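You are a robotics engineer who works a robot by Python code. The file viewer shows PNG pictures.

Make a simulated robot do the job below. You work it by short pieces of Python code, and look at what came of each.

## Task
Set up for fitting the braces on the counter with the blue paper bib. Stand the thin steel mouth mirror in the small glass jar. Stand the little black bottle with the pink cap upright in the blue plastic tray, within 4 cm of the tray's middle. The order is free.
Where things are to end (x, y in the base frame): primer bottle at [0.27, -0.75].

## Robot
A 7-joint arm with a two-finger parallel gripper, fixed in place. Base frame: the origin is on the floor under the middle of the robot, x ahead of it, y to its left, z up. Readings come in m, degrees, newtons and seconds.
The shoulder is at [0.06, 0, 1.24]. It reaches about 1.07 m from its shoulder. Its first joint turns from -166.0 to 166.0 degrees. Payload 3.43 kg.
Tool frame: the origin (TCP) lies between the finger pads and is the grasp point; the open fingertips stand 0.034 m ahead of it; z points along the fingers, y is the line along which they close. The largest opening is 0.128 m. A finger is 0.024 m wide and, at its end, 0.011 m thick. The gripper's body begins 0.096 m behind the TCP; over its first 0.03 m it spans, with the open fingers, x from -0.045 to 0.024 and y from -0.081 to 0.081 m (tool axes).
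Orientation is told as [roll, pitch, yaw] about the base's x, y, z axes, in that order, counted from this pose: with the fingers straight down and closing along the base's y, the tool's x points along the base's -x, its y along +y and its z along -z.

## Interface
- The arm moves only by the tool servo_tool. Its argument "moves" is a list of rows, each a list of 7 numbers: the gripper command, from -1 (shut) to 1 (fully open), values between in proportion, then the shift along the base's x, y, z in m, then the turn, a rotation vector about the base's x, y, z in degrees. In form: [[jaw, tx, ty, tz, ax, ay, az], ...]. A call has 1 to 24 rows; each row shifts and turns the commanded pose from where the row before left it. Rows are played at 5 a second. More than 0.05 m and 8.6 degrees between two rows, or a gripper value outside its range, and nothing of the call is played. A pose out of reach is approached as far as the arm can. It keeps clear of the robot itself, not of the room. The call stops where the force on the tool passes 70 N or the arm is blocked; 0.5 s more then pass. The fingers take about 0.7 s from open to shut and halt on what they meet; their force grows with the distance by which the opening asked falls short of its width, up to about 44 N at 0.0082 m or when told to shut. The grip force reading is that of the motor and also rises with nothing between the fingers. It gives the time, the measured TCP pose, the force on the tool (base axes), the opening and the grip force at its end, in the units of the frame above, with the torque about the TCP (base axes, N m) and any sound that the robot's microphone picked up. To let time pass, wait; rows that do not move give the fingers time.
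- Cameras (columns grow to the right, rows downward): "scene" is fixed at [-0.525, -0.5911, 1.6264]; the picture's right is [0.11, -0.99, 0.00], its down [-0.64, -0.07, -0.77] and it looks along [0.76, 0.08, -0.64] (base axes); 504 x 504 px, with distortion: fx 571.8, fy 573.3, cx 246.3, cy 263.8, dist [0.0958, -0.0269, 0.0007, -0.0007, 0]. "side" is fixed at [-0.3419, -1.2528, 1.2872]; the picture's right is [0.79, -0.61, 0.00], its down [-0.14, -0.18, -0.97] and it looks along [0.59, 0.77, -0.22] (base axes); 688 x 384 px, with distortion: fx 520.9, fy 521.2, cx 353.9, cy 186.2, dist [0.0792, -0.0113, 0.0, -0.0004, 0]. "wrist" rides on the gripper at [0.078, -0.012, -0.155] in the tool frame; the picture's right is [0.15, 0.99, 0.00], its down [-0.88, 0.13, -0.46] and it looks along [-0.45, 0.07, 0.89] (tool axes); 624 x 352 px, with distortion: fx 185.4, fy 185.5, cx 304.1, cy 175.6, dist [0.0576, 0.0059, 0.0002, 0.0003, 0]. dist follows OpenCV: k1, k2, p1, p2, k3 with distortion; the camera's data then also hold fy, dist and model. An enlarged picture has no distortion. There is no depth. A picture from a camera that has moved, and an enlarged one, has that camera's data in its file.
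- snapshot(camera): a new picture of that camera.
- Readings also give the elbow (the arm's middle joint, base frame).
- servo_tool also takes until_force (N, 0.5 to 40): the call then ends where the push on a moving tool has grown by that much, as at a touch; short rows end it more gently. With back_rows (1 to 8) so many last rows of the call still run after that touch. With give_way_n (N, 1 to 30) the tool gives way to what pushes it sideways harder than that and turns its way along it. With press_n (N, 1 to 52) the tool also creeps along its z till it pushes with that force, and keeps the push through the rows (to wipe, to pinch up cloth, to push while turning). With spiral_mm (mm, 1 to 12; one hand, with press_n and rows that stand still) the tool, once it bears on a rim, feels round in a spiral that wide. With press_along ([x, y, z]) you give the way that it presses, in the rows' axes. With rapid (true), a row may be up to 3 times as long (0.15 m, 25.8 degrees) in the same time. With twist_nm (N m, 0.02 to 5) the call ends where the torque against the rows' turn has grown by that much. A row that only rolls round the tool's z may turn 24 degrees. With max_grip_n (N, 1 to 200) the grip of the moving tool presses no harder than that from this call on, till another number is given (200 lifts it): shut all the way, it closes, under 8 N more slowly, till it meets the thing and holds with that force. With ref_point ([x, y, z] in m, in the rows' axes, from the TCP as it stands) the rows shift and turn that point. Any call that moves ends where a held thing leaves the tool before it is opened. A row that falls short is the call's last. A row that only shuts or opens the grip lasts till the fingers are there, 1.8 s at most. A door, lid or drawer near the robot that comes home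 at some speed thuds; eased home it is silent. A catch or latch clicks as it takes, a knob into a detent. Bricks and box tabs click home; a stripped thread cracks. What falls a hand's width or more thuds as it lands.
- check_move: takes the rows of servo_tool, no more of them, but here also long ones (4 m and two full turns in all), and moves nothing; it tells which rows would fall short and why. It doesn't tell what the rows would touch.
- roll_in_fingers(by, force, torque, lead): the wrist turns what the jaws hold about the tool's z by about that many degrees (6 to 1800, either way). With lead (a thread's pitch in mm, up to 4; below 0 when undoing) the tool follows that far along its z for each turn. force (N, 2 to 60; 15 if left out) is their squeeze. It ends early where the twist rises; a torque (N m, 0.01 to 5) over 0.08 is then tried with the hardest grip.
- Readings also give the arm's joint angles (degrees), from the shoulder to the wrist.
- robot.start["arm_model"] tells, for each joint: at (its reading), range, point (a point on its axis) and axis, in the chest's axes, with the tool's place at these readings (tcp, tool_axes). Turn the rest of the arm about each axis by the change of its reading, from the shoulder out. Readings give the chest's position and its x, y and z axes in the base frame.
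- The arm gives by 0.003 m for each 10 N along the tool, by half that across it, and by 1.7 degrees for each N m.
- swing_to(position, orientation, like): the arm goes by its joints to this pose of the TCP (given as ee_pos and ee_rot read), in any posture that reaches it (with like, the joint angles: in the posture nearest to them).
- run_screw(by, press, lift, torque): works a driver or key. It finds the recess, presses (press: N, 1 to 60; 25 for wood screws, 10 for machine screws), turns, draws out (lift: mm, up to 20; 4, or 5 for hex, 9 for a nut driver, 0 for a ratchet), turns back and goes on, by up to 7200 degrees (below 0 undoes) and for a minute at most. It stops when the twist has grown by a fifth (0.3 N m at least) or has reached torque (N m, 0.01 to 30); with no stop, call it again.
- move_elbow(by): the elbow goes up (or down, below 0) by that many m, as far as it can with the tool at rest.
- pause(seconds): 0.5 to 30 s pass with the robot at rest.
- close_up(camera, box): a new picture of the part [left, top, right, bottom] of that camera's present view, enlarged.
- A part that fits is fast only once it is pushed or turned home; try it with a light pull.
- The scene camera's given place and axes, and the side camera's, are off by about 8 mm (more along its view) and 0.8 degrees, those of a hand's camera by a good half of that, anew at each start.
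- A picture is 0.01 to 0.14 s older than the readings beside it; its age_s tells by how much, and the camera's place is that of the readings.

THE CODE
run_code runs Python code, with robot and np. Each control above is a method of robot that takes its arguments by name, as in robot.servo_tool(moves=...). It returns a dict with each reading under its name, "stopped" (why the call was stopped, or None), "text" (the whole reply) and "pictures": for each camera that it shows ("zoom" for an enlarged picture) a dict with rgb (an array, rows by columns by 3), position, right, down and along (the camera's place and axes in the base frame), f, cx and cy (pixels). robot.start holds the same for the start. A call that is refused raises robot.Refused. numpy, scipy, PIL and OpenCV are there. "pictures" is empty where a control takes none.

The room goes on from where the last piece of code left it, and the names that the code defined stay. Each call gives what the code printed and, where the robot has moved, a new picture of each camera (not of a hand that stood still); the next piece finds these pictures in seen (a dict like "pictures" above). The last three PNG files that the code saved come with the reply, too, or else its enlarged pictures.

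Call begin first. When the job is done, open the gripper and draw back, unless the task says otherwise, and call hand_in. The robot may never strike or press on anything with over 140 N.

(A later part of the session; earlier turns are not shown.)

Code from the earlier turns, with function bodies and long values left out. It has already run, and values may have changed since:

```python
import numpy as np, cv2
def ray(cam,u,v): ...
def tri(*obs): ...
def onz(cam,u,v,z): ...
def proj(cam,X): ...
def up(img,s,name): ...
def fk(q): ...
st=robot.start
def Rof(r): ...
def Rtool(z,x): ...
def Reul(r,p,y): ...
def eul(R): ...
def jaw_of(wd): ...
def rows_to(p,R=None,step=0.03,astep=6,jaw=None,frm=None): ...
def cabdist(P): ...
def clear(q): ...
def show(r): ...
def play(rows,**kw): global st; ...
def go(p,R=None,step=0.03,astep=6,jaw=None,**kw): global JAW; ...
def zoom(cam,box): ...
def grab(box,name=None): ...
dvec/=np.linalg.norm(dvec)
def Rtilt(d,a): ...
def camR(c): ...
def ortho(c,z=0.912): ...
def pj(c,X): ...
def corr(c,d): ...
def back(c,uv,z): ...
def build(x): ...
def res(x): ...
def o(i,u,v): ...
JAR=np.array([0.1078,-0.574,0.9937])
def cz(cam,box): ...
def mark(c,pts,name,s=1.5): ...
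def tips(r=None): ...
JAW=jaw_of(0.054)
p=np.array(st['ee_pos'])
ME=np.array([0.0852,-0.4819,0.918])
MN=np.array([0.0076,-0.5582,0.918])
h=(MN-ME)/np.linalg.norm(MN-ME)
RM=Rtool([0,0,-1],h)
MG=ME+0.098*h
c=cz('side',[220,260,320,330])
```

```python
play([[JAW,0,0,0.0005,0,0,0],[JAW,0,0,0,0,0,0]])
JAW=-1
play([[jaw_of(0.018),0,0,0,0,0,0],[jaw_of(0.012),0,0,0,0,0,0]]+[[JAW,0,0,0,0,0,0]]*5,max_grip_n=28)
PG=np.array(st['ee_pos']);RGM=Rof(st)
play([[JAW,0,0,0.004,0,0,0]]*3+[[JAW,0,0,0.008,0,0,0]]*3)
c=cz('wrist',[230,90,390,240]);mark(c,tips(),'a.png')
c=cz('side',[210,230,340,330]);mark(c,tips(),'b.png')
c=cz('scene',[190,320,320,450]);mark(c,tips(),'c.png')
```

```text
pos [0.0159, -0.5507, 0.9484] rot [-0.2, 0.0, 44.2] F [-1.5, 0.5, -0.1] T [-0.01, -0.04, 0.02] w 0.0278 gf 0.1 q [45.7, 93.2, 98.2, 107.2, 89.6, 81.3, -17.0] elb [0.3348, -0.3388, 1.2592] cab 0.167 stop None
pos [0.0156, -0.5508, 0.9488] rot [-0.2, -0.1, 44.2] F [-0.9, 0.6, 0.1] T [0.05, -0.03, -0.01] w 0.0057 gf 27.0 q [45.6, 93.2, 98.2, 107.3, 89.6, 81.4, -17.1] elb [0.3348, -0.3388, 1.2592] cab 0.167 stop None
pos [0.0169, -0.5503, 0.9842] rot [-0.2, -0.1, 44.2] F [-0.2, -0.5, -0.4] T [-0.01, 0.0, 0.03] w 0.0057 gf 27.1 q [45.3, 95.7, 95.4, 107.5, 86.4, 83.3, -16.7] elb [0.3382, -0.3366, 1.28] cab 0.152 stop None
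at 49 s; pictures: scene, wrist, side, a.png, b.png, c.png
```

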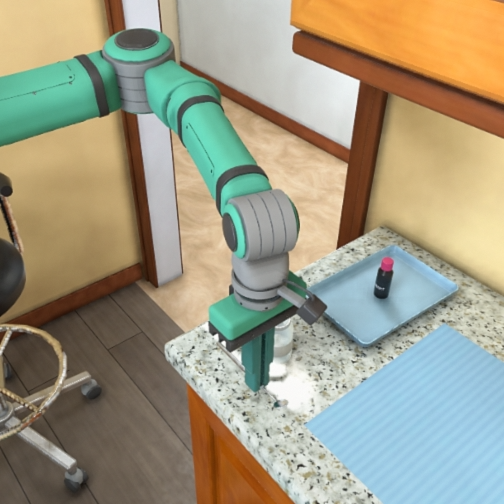

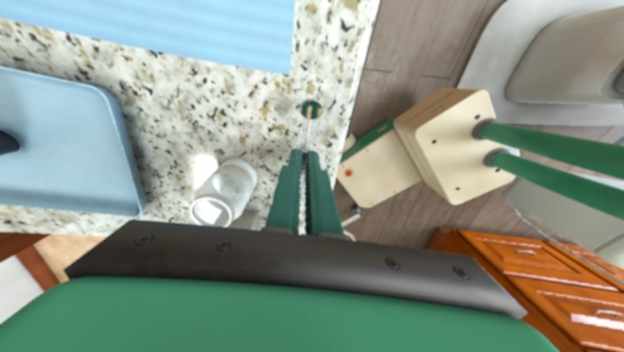

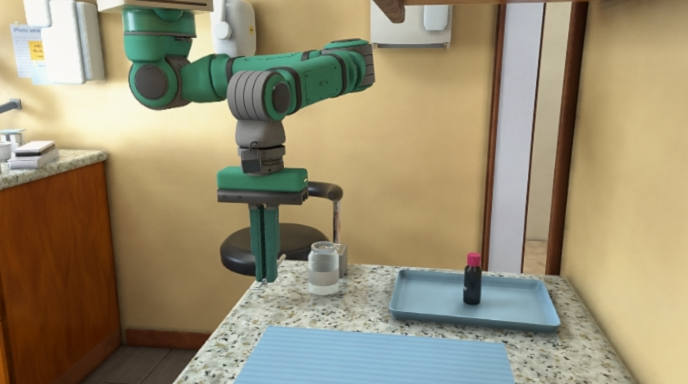

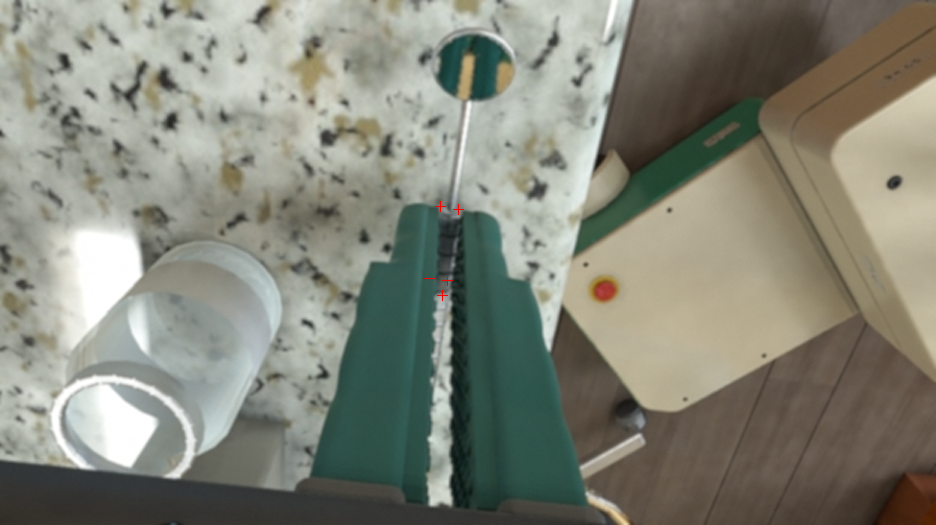

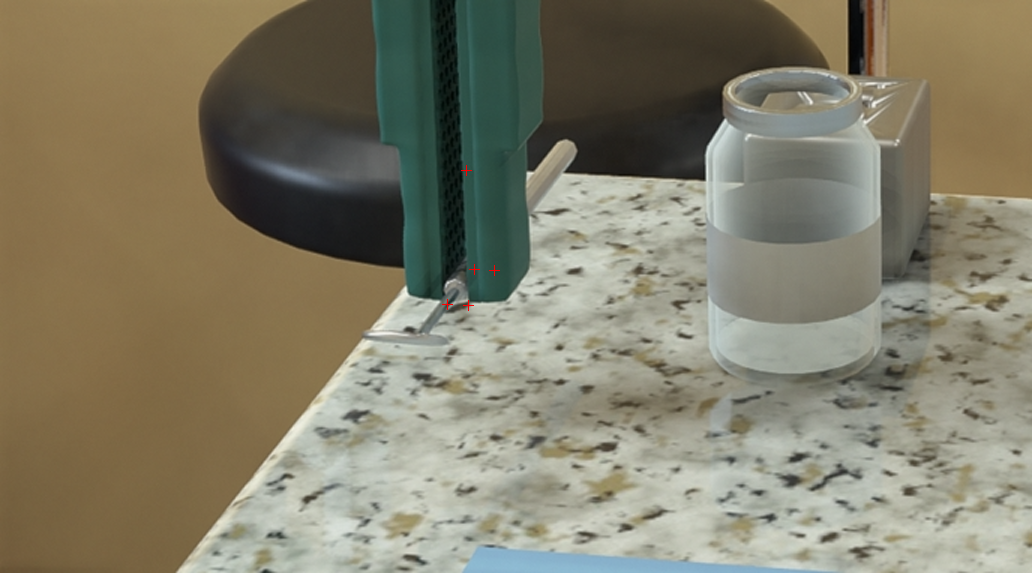

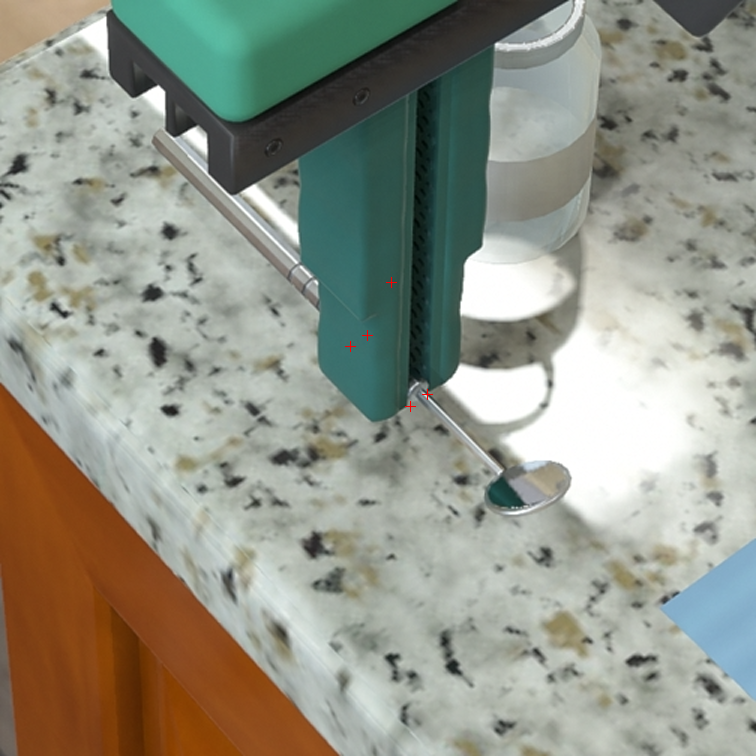

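```python
TIP=np.array([-0.098,0,0.031])
d2=np.array([-0.5,-0.866,0]);d2/=np.linalg.norm(d2)
RJ=Rtilt(d2,75)
way=[([0.015,-0.55,1.08],RM),([0.03,-0.57,1.125],Rtilt(h+d2,38)),([0.08,-0.57,1.13],RJ)]
frm=(np.array(st['ee_pos']),Rof(st));allr=[]
for p,R in way:
    allr+=rows_to(p,R,0.05,15,frm=frm);frm=(np.array(p),R)
print(len(allr),robot.check_move(moves=allr)['text'])
for p,R in way:
    go(p,R,step=0.015,astep=4)
    print('tip',(np.array(st['ee_pos'])+Rof(st)@TIP).round(4))
    if st['stopped'] or clear(st['joint angles'])<0.11: print('halt');break
```

```text
8 every row is in reach
pos [0.0144, -0.5492, 1.0804] rot [-0.3, -0.1, 44.4] F [0.1, 0.0, 0.9] T [0.02, 0.04, 0.02] w 0.0057 gf 27.6 q [44.9, 102.3, 88.0, 106.2, 77.9, 88.6, -15.5] elb [0.3315, -0.326, 1.3345] cab 0.137 stop None
tip [ 0.0846 -0.4807  1.0496]
pos [0.0302, -0.571, 1.1259] rot [0.8, 38.2, 52.9] F [0.8, 0.4, 0.1] T [0.01, -0.01, -0.04] w 0.0057 gf 26.9 q [25.6, 91.4, 78.5, 123.5, 97.1, 63.3, -24.8] elb [0.4331, -0.2249, 1.2589] cab 0.173 stop None
tip [ 0.0647 -0.5246  1.0409]
pos [0.0794, -0.5703, 1.1289] rot [-0.9, 75.0, 59.1] F [0.4, 0.7, -0.5] T [-0.03, 0.01, 0.04] w 0.0057 gf 26.5 q [7.8, 64.2, 83.1, 135.3, 132.0, 41.9, -26.1] elb [0.4422, -0.0924, 1.0588] cab 0.238 stop None
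tip [ 0.0775 -0.5745  1.0262]
at 56 s; pictures: scene, wrist, side
```

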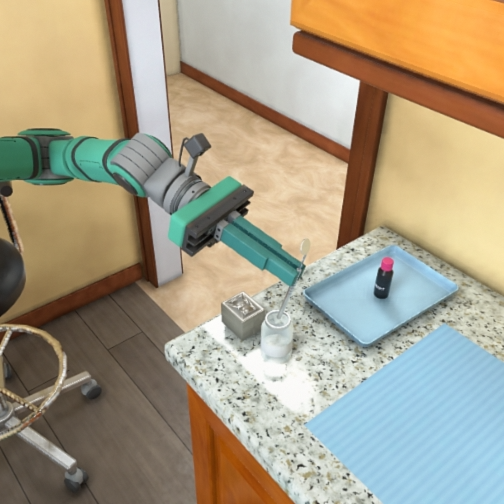

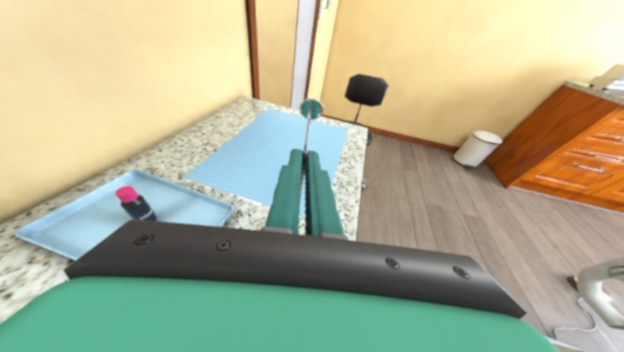

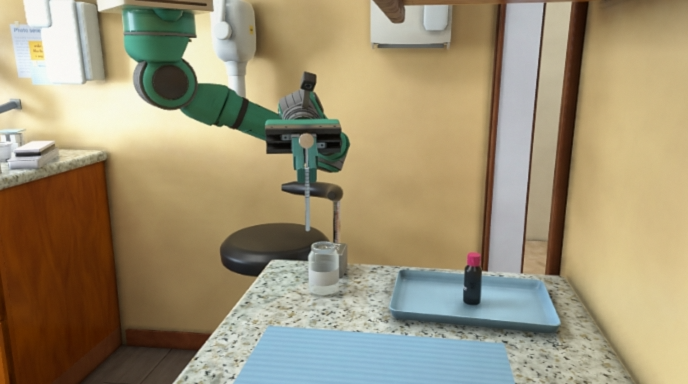

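```python
def gotip(P,R=None,**kw):
    R=RJ if R is None else R
    go(np.array(P)-R@TIP,R,**kw);print('tip',(np.array(st['ee_pos'])+Rof(st)@TIP).round(4))
def tipnow(): return np.array(st['ee_pos'])+Rof(st)@TIP
gotip(JAR+[0,0,0.028],step=0.01)
gotip(JAR+[0,0,0.012],step=0.006)
c1=cz('side',[268,205,382,300]);mark(c1,[tipnow(),JAR],'a.png')
c2=cz('scene',[240,270,330,360]);mark(c2,[tipnow(),JAR],'b.png')
print(pj(c1,tipnow())*1.5,pj(c1,JAR)*1.5,pj(c2,tipnow())*1.5,pj(c2,JAR)*1.5)
```

```text
pos [0.1114, -0.5715, 1.1255] rot [-0.9, 74.9, 59.1] F [-1.0, 0.5, 0.3] T [-0.04, -0.01, 0.0] w 0.0057 gf 26.5 q [4.0, 66.8, 84.7, 133.2, 126.4, 37.0, -21.6] elb [0.4577, -0.0679, 1.0718] cab 0.227 stop None
tip [ 0.1096 -0.5755  1.0228]
pos [0.1087, -0.5688, 1.1085] rot [1.1, 75.3, 61.0] F [-0.1, 0.0, -0.1] T [-0.02, -0.03, -0.01] w 0.0057 gf 27.4 q [3.1, 64.6, 86.6, 133.1, 127.8, 36.2, -20.5] elb [0.4489, -0.0617, 1.0591] cab 0.242 stop None
tip [ 0.1057 -0.573   1.0058]
[[495.79137431 205.22433692]] [[504.85615707 247.50953525]] [[314.90280313 372.6878991 ]] [[318.42541201 412.5368181 ]]
at 58 s; pictures: scene, wrist, side, a.png, b.png
```

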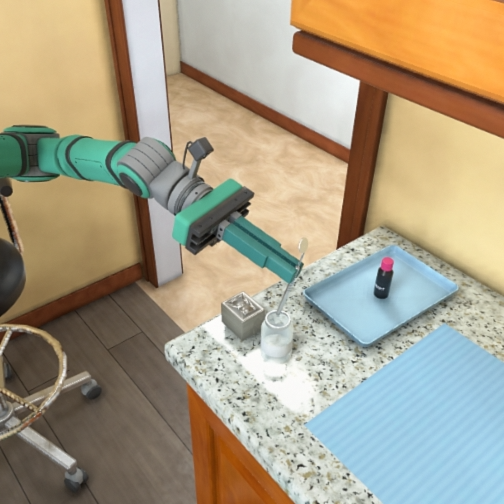

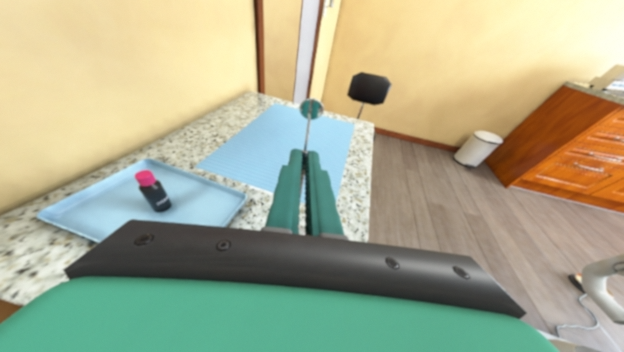

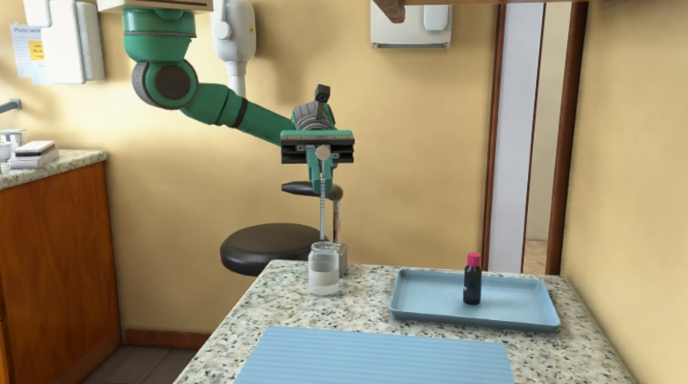

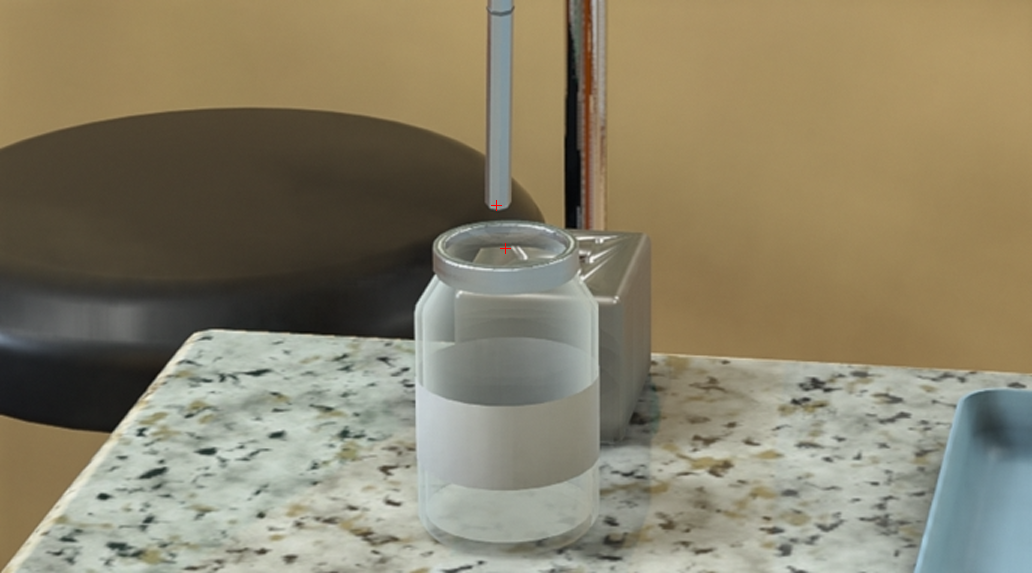

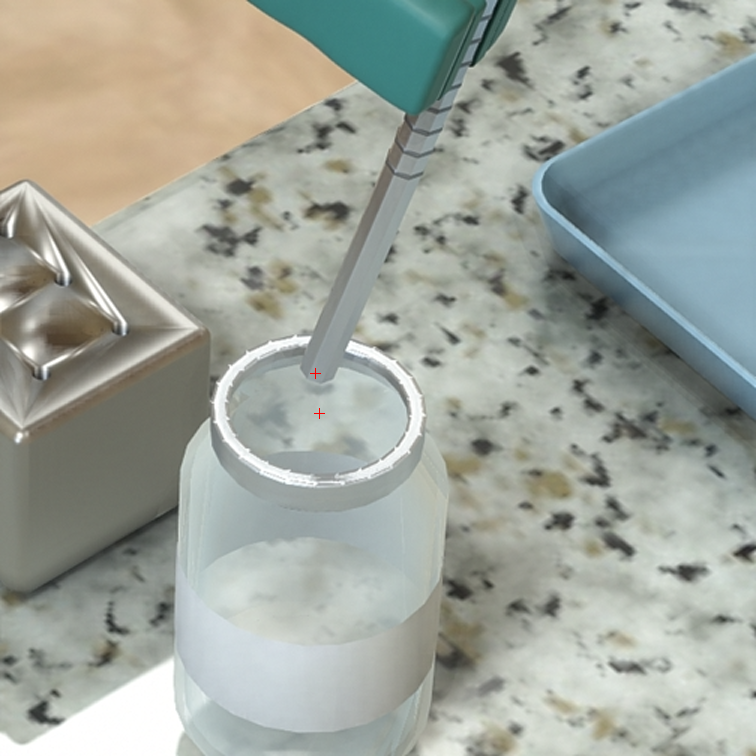

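```python
gotip(JAR-0.003*d2+[0,0,-0.025],step=0.004,until_force=2)
if not st['stopped']:
    gotip(JAR-0.010*d2+[0,0,-0.066],step=0.004,until_force=2)
c1=cz('side',[268,205,382,300]);mark(c1,[tipnow(),JAR],'a.png')
c2=cz('scene',[235,275,330,370]);mark(c2,[tipnow(),JAR],'b.png')
```

```text
pos [0.1129, -0.5687, 1.0712] rot [0.2, 75.0, 60.4] F [-0.7, 0.7, -0.4] T [0.02, 0.0, -0.03] w 0.0057 gf 26.8 q [1.2, 62.6, 91.4, 131.7, 129.5, 33.4, -17.5] elb [0.4438, -0.047, 1.0409] cab 0.272 stop None
tip [ 0.1105 -0.5726  0.9685]
pos [0.1152, -0.5601, 1.0316] rot [0.4, 74.9, 60.3] F [-0.8, 0.4, -2.1] T [0.01, -0.01, -0.01] w 0.0057 gf 26.7 q [-2.0, 60.6, 97.1, 130.9, 131.4, 29.9, -14.5] elb [0.438, -0.0324, 1.0243] cab 0.309 stop None
tip [ 0.1128 -0.5638  0.9289]
at 63 s; pictures: scene, wrist, side, a.png, b.png
```

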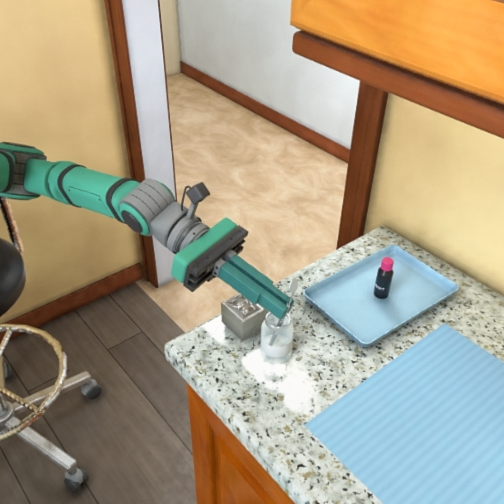

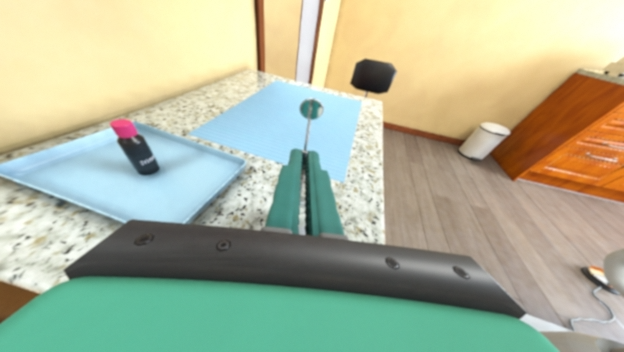

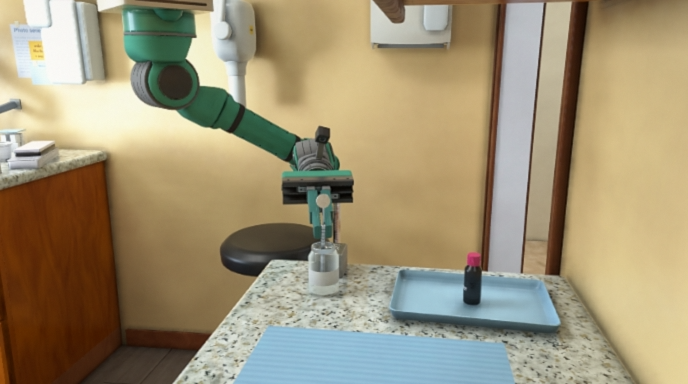

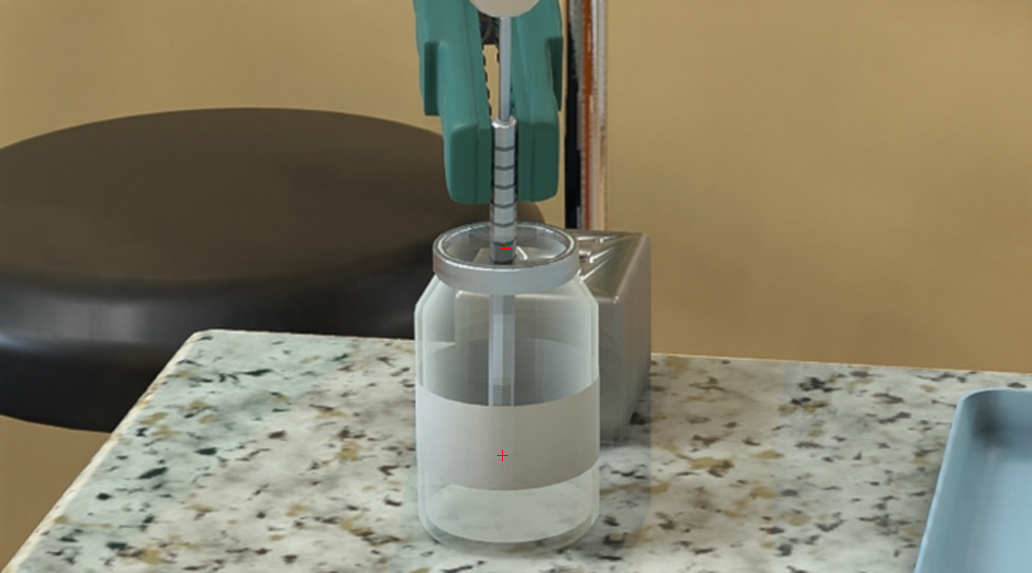

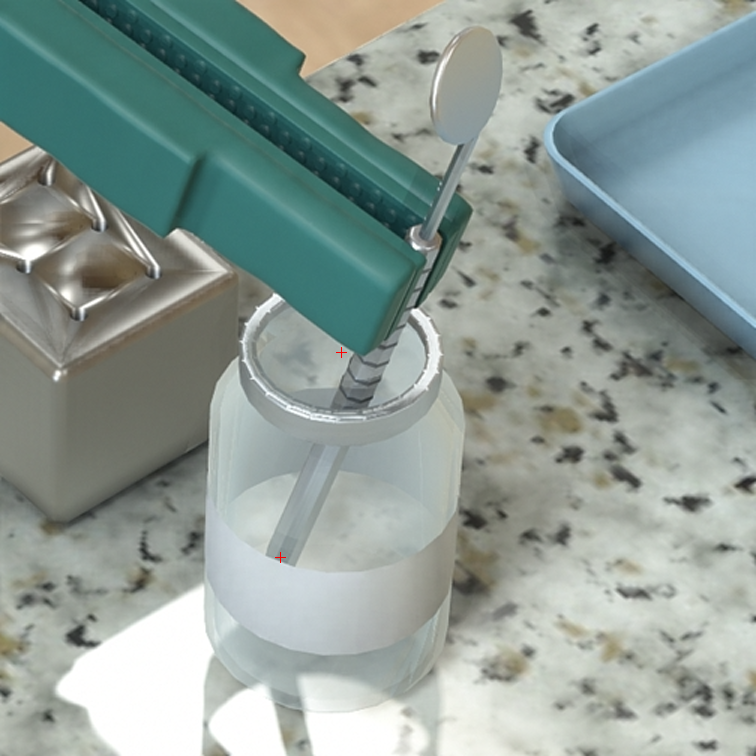

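```python
print(robot.pause(seconds=0.6)['ft_force'])
play([[JAW,0,0,-0.0008,0,0,0]]*16,until_force=1.8)
print('tip',tipnow().round(4));print(robot.pause(seconds=0.6)['ft_force'])
c1=cz('side',[268,205,382,300]);mark(c1,[tipnow(),JAR],'a.png')
c2=cz('scene',[235,275,330,370]);mark(c2,[tipnow(),JAR],'b.png')
```

```text
[0.1, 0.0, 0.2]
clock: 66.8
ee_pos: [0.1137, -0.5586, 1.0223]
ee_rot: [0.4, 74.9, 60.3]
ft_force: [0.9, -0.5, 1.1]
wrist_torque: [-0.03, -0.01, 0.03]
gripper_width: 0.0057
gripper_force: 27.4
joint angles: [-2.4, 59.8, 98.2, 130.3, 131.8, 29.2, -13.6]
elbow: [0.4331, -0.0226, 1.0162]
joints allow a turn about the tool's z of: [220.0, -200.0]
chest position: [0.0599, 0.0007, 1.2407]
chest axes: [[1.0, 0.0, 0.0001], [0.0, 1.0, 0.0], [-0.0001, 0.0, 1.0]]
stopped in row 13: the force on the tool changed by as much as was asked; the commanded pose now lies on the row's line, as far along as the tool got
pos [0.1137, -0.5586, 1.0223] rot [0.4, 74.9, 60.3] F [0.9, -0.5, 1.1] T [-0.03, -0.01, 0.03] w 0.0057 gf 27.4 q [-2.4, 59.8, 98.2, 130.3, 131.8, 29.2, -13.6] elb [0.4331, -0.0226, 1.0162] cab 0.318 stop stopped in row 13: the force on the tool changed by as much as was asked; the commanded pose now lies on the row's line, as far along as the tool got
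tip [ 0.1113 -0.5623  0.9196]
[-0.3, 0.4, 1.9]
at 67 s; pictures: scene, wrist, side, a.png, b.png
```

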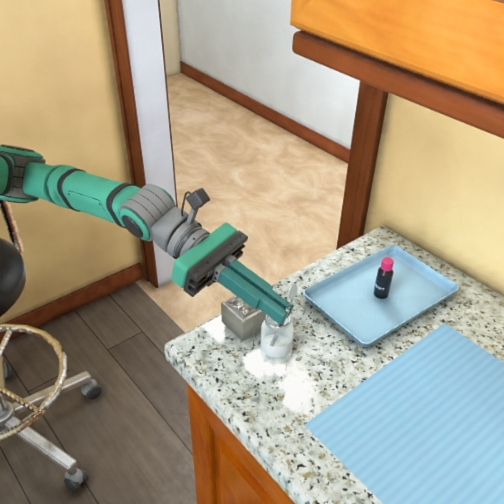

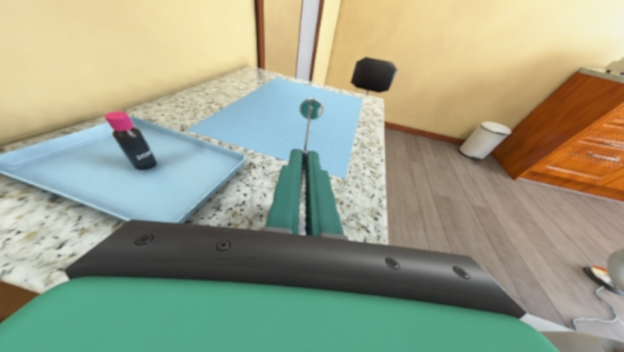

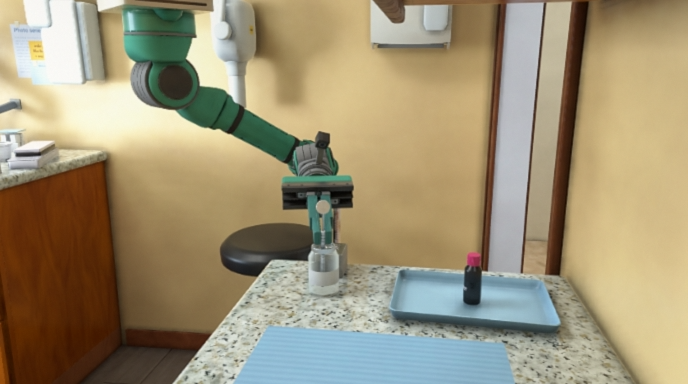

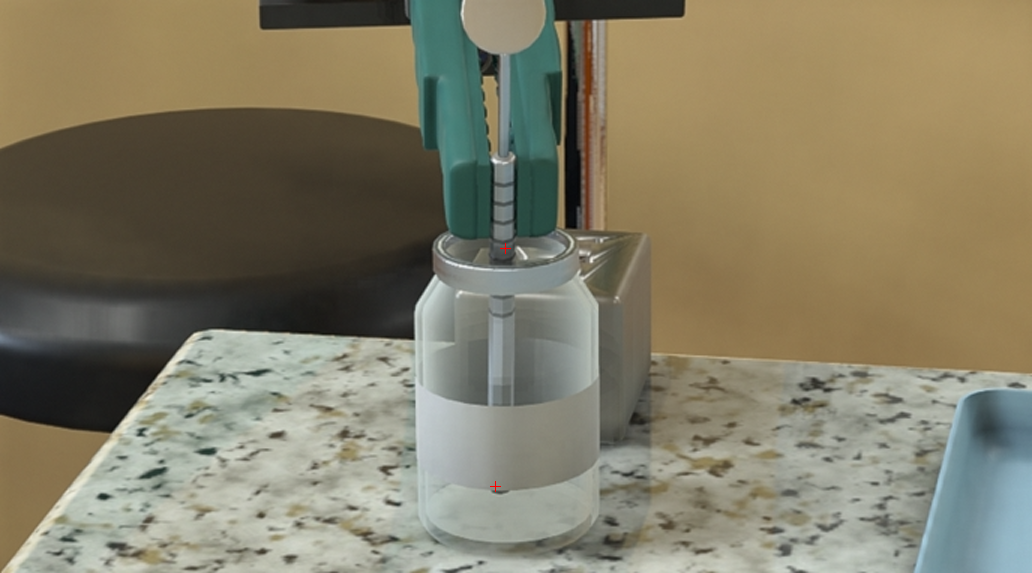

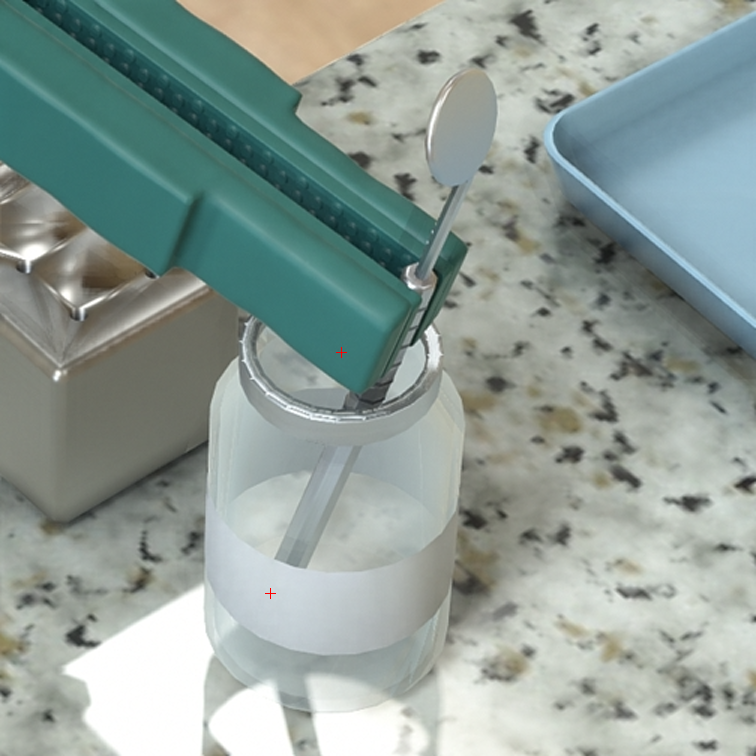

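```python
play([[JAW,0,0,0.0004,0,0,0],[JAW,0,0,0,0,0,0]])
play([[jaw_of(wd),0,0,0,0,0,0] for wd in (0.009,0.009,0.013,0.017,0.022,0.028,0.034,0.034)]);JAW=jaw_of(0.034)
robot.pause(seconds=1)
c1=cz('side',[262,185,388,300]);mark(c1,[JAR],'a.png')
c2=cz('scene',[235,275,330,370]);mark(c2,[JAR],'b.png')
```

```text
pos [0.1137, -0.5586, 1.0223] rot [0.4, 74.9, 60.3] F [0.4, 0.3, 1.7] T [0.03, -0.01, 0.01] w 0.0057 gf 27.4 q [-2.4, 59.8, 98.2, 130.3, 131.8, 29.2, -13.6] elb [0.4331, -0.0226, 1.0162] cab 0.318 stop None
pos [0.1132, -0.5588, 1.0225] rot [-1.1, 74.8, 59.0] F [0.6, 0.8, -0.1] T [-0.02, -0.03, 0.04] w 0.0342 gf 0.0 q [-2.3, 59.8, 98.1, 130.5, 132.1, 29.7, -13.6] elb [0.4349, -0.0276, 1.0162] cab 0.318 stop None
at 71 s; pictures: scene, wrist, side, a.png, b.png
```

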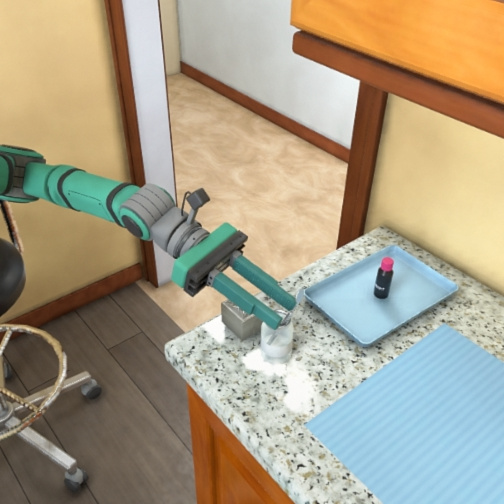

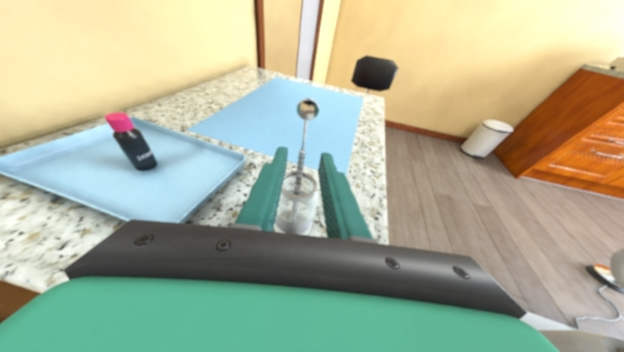

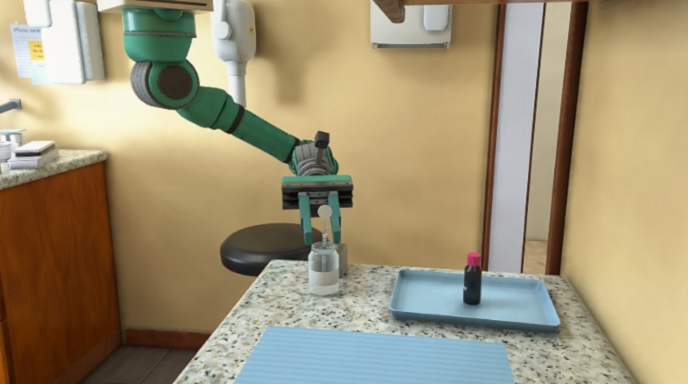

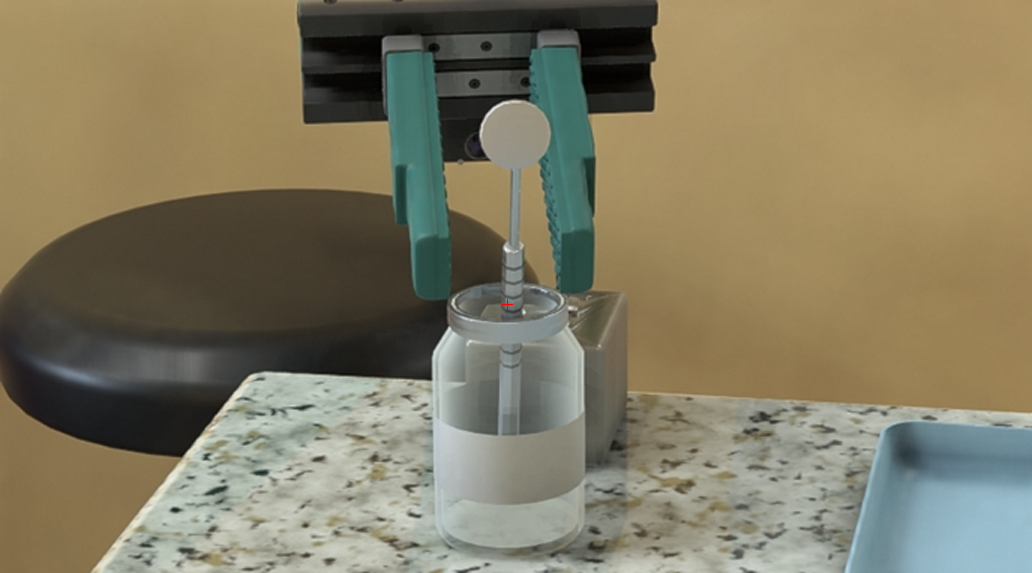

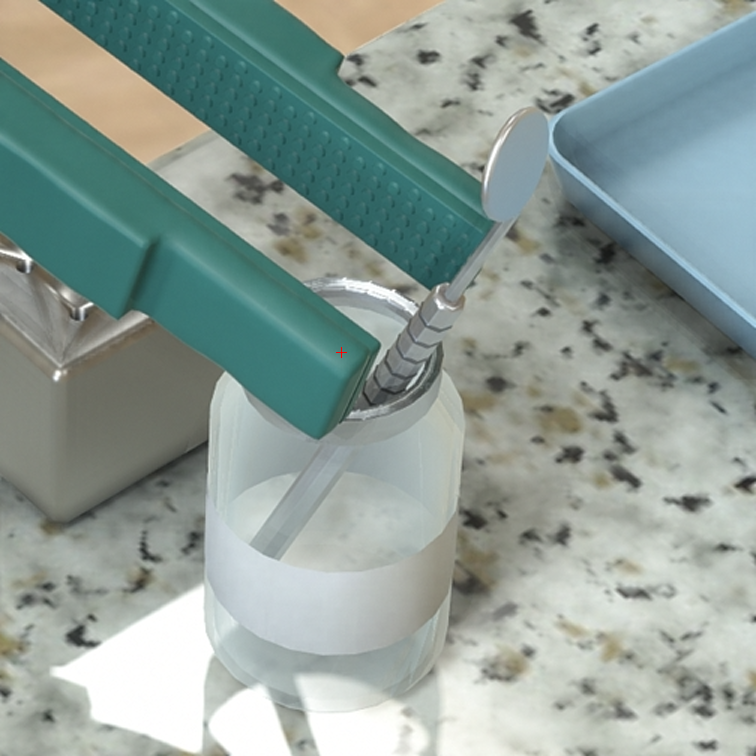

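```python
p=np.array(st['ee_pos'])
go(p-0.025*d2+[0,0,0.025],None,step=0.008)
rows=rows_to([0.10,-0.49,1.16],Rtilt(d2,45),0.05,8)
print(robot.check_move(moves=rows)['text'])
go(p-0.035*d2+[0,0,0.085],Rtilt(d2,65),step=0.015,astep=3)
go([0.10,-0.49,1.16],Rtilt(d2,45),step=0.015,astep=4)
JAW=1;play([[1,0,0,0,0,0,0]]*4,max_grip_n=200)
robot.pause(seconds=3)
c1=cz('side',[240,180,580,345]);mark(c1,[JAR],'a.png')
c2=cz('scene',[200,220,470,440]);mark(c2,[JAR],'b.png',2)
```

```text
pos [0.1265, -0.5393, 1.0463] rot [-1.3, 74.5, 58.8] F [-1.2, 0.4, -0.7] T [-0.02, -0.01, -0.01] w 0.0342 gf 0.0 q [-5.3, 62.8, 96.8, 133.8, 128.6, 30.1, -13.8] elb [0.4463, -0.0082, 1.032] cab 0.301 stop None
every row is in reach
pos [0.1299, -0.5266, 1.1073] rot [0.9, 65.6, 60.9] F [-0.4, -0.1, 0.6] T [-0.03, -0.01, -0.01] w 0.0342 gf 0.1 q [-1.0, 74.2, 86.4, 137.0, 118.7, 40.9, -22.2] elb [0.4831, -0.0333, 1.1236] cab 0.24 stop None
pos [0.1018, -0.4903, 1.1605] rot [-0.5, 44.9, 59.7] F [-0.2, -0.2, -0.1] T [-0.01, 0.0, 0.03] w 0.0342 gf 0.1 q [7.1, 94.4, 75.1, 137.7, 97.9, 56.9, -31.5] elb [0.4829, -0.0917, 1.2837] cab 0.213 stop None
pos [0.1013, -0.4907, 1.1601] rot [-0.1, 44.8, 59.8] F [-0.2, -0.1, 0.1] T [0.0, 0.01, 0.0] w 0.128 gf 0.0 q [7.2, 94.4, 75.2, 137.6, 97.8, 56.9, -31.4] elb [0.4858, -0.0946, 1.2832] cab 0.213 stop None
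at 80 s; pictures: scene, wrist, side, a.png, b.png
```

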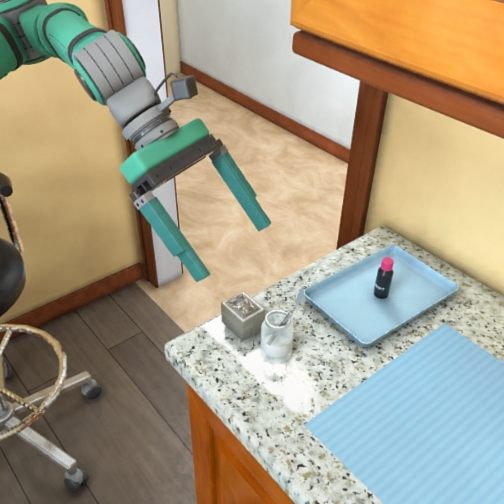

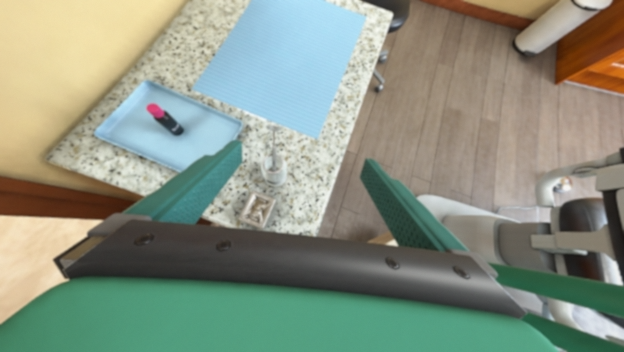

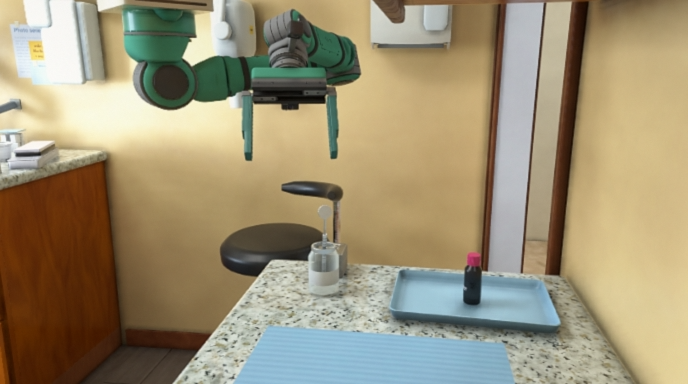

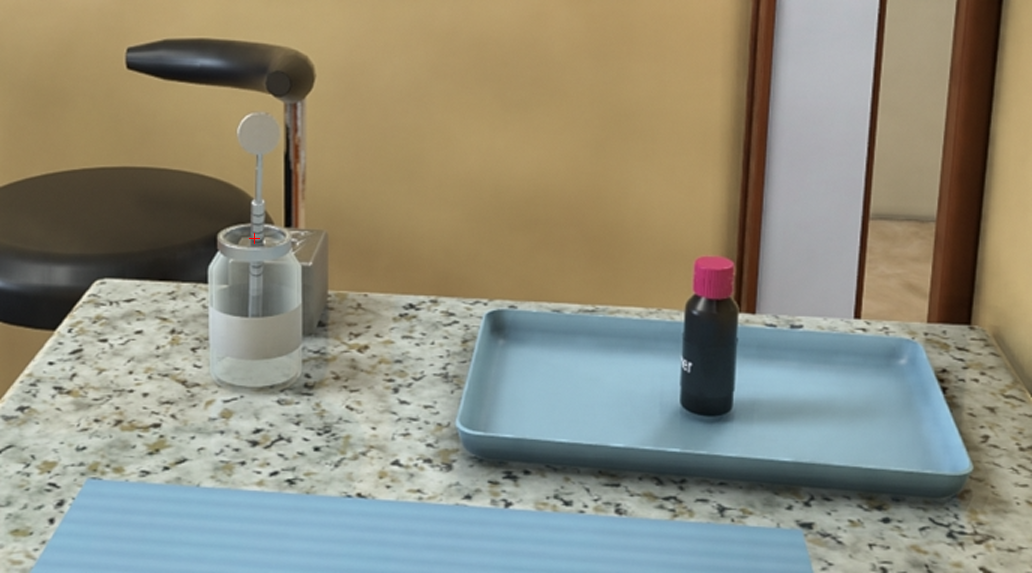

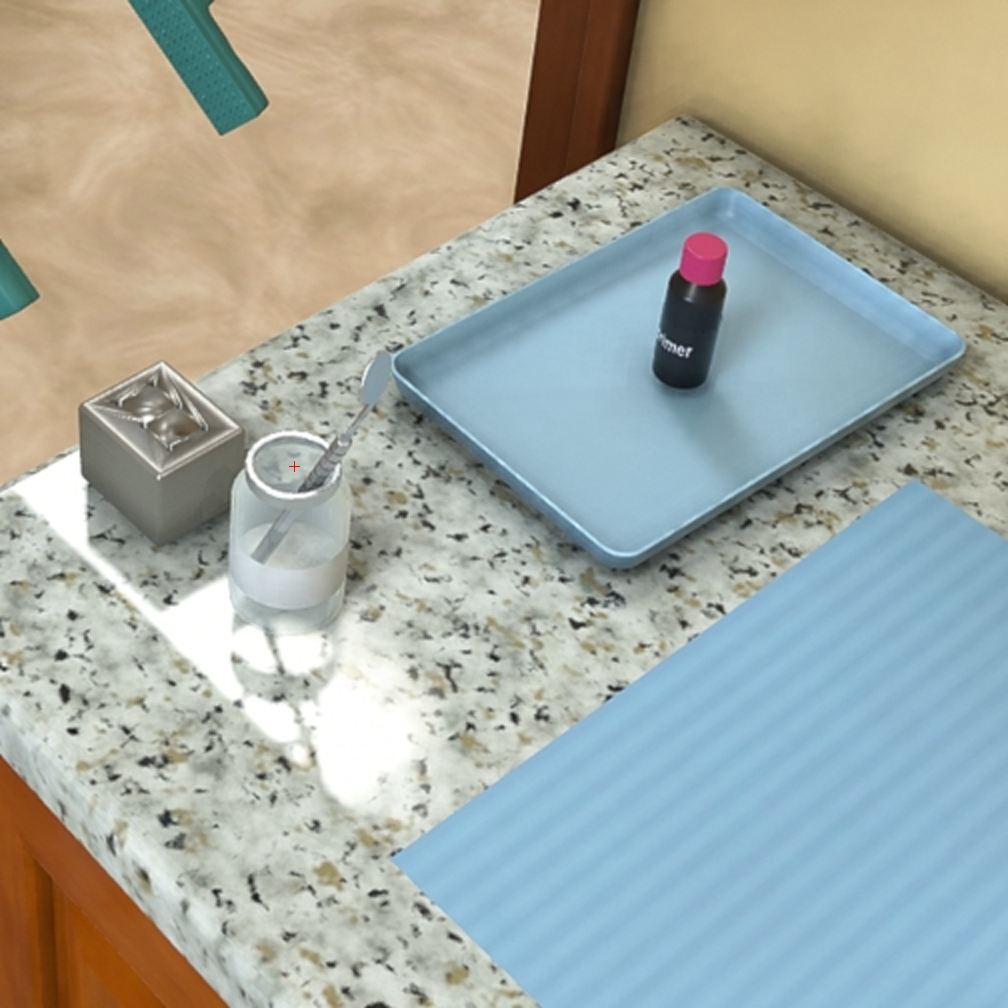

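```python
cap=tri((c1,713/1.5,263/1.5),(c2,705/2,246/2));print('cap',cap,'from tray middle',np.linalg.norm(cap[0][:2]-[0.2654,-0.7505]),'from target',np.linalg.norm(cap[0][:2]-[0.27,-0.75]))
hd=tri((c1,258/1.5,132/1.5),(c2,376/2,378/2));nk=tri((c1,258/1.5,203/1.5),(c2,345/2,439/2));print(hd,nk)
print('jar',tri((c1,254/1.5,237/1.5),(c2,293/2,466/2)))
v=nk[0]-(JAR+0.013*d2);print('lean',np.degrees(np.arccos(v[2]/np.linalg.norm(v))))
```

```text
cap (array([ 0.2663, -0.7525,  0.9971]), [0.0, 0.0]) from tray middle 0.0021931712199461145 from target 0.004465422712353222
(array([ 0.0906, -0.6038,  1.0615]), [0.0003, 0.0003]) (array([ 0.0974, -0.5939,  1.0205]), [0.0003, 0.0003])
jar (array([ 0.1077, -0.5739,  0.9937]), [0.0002, 0.0002])
lean 19.482123851349137
at 80 s; pictures: none, as the robot has not moved
```

Request:
hand_in()

```text
Handed in.
```

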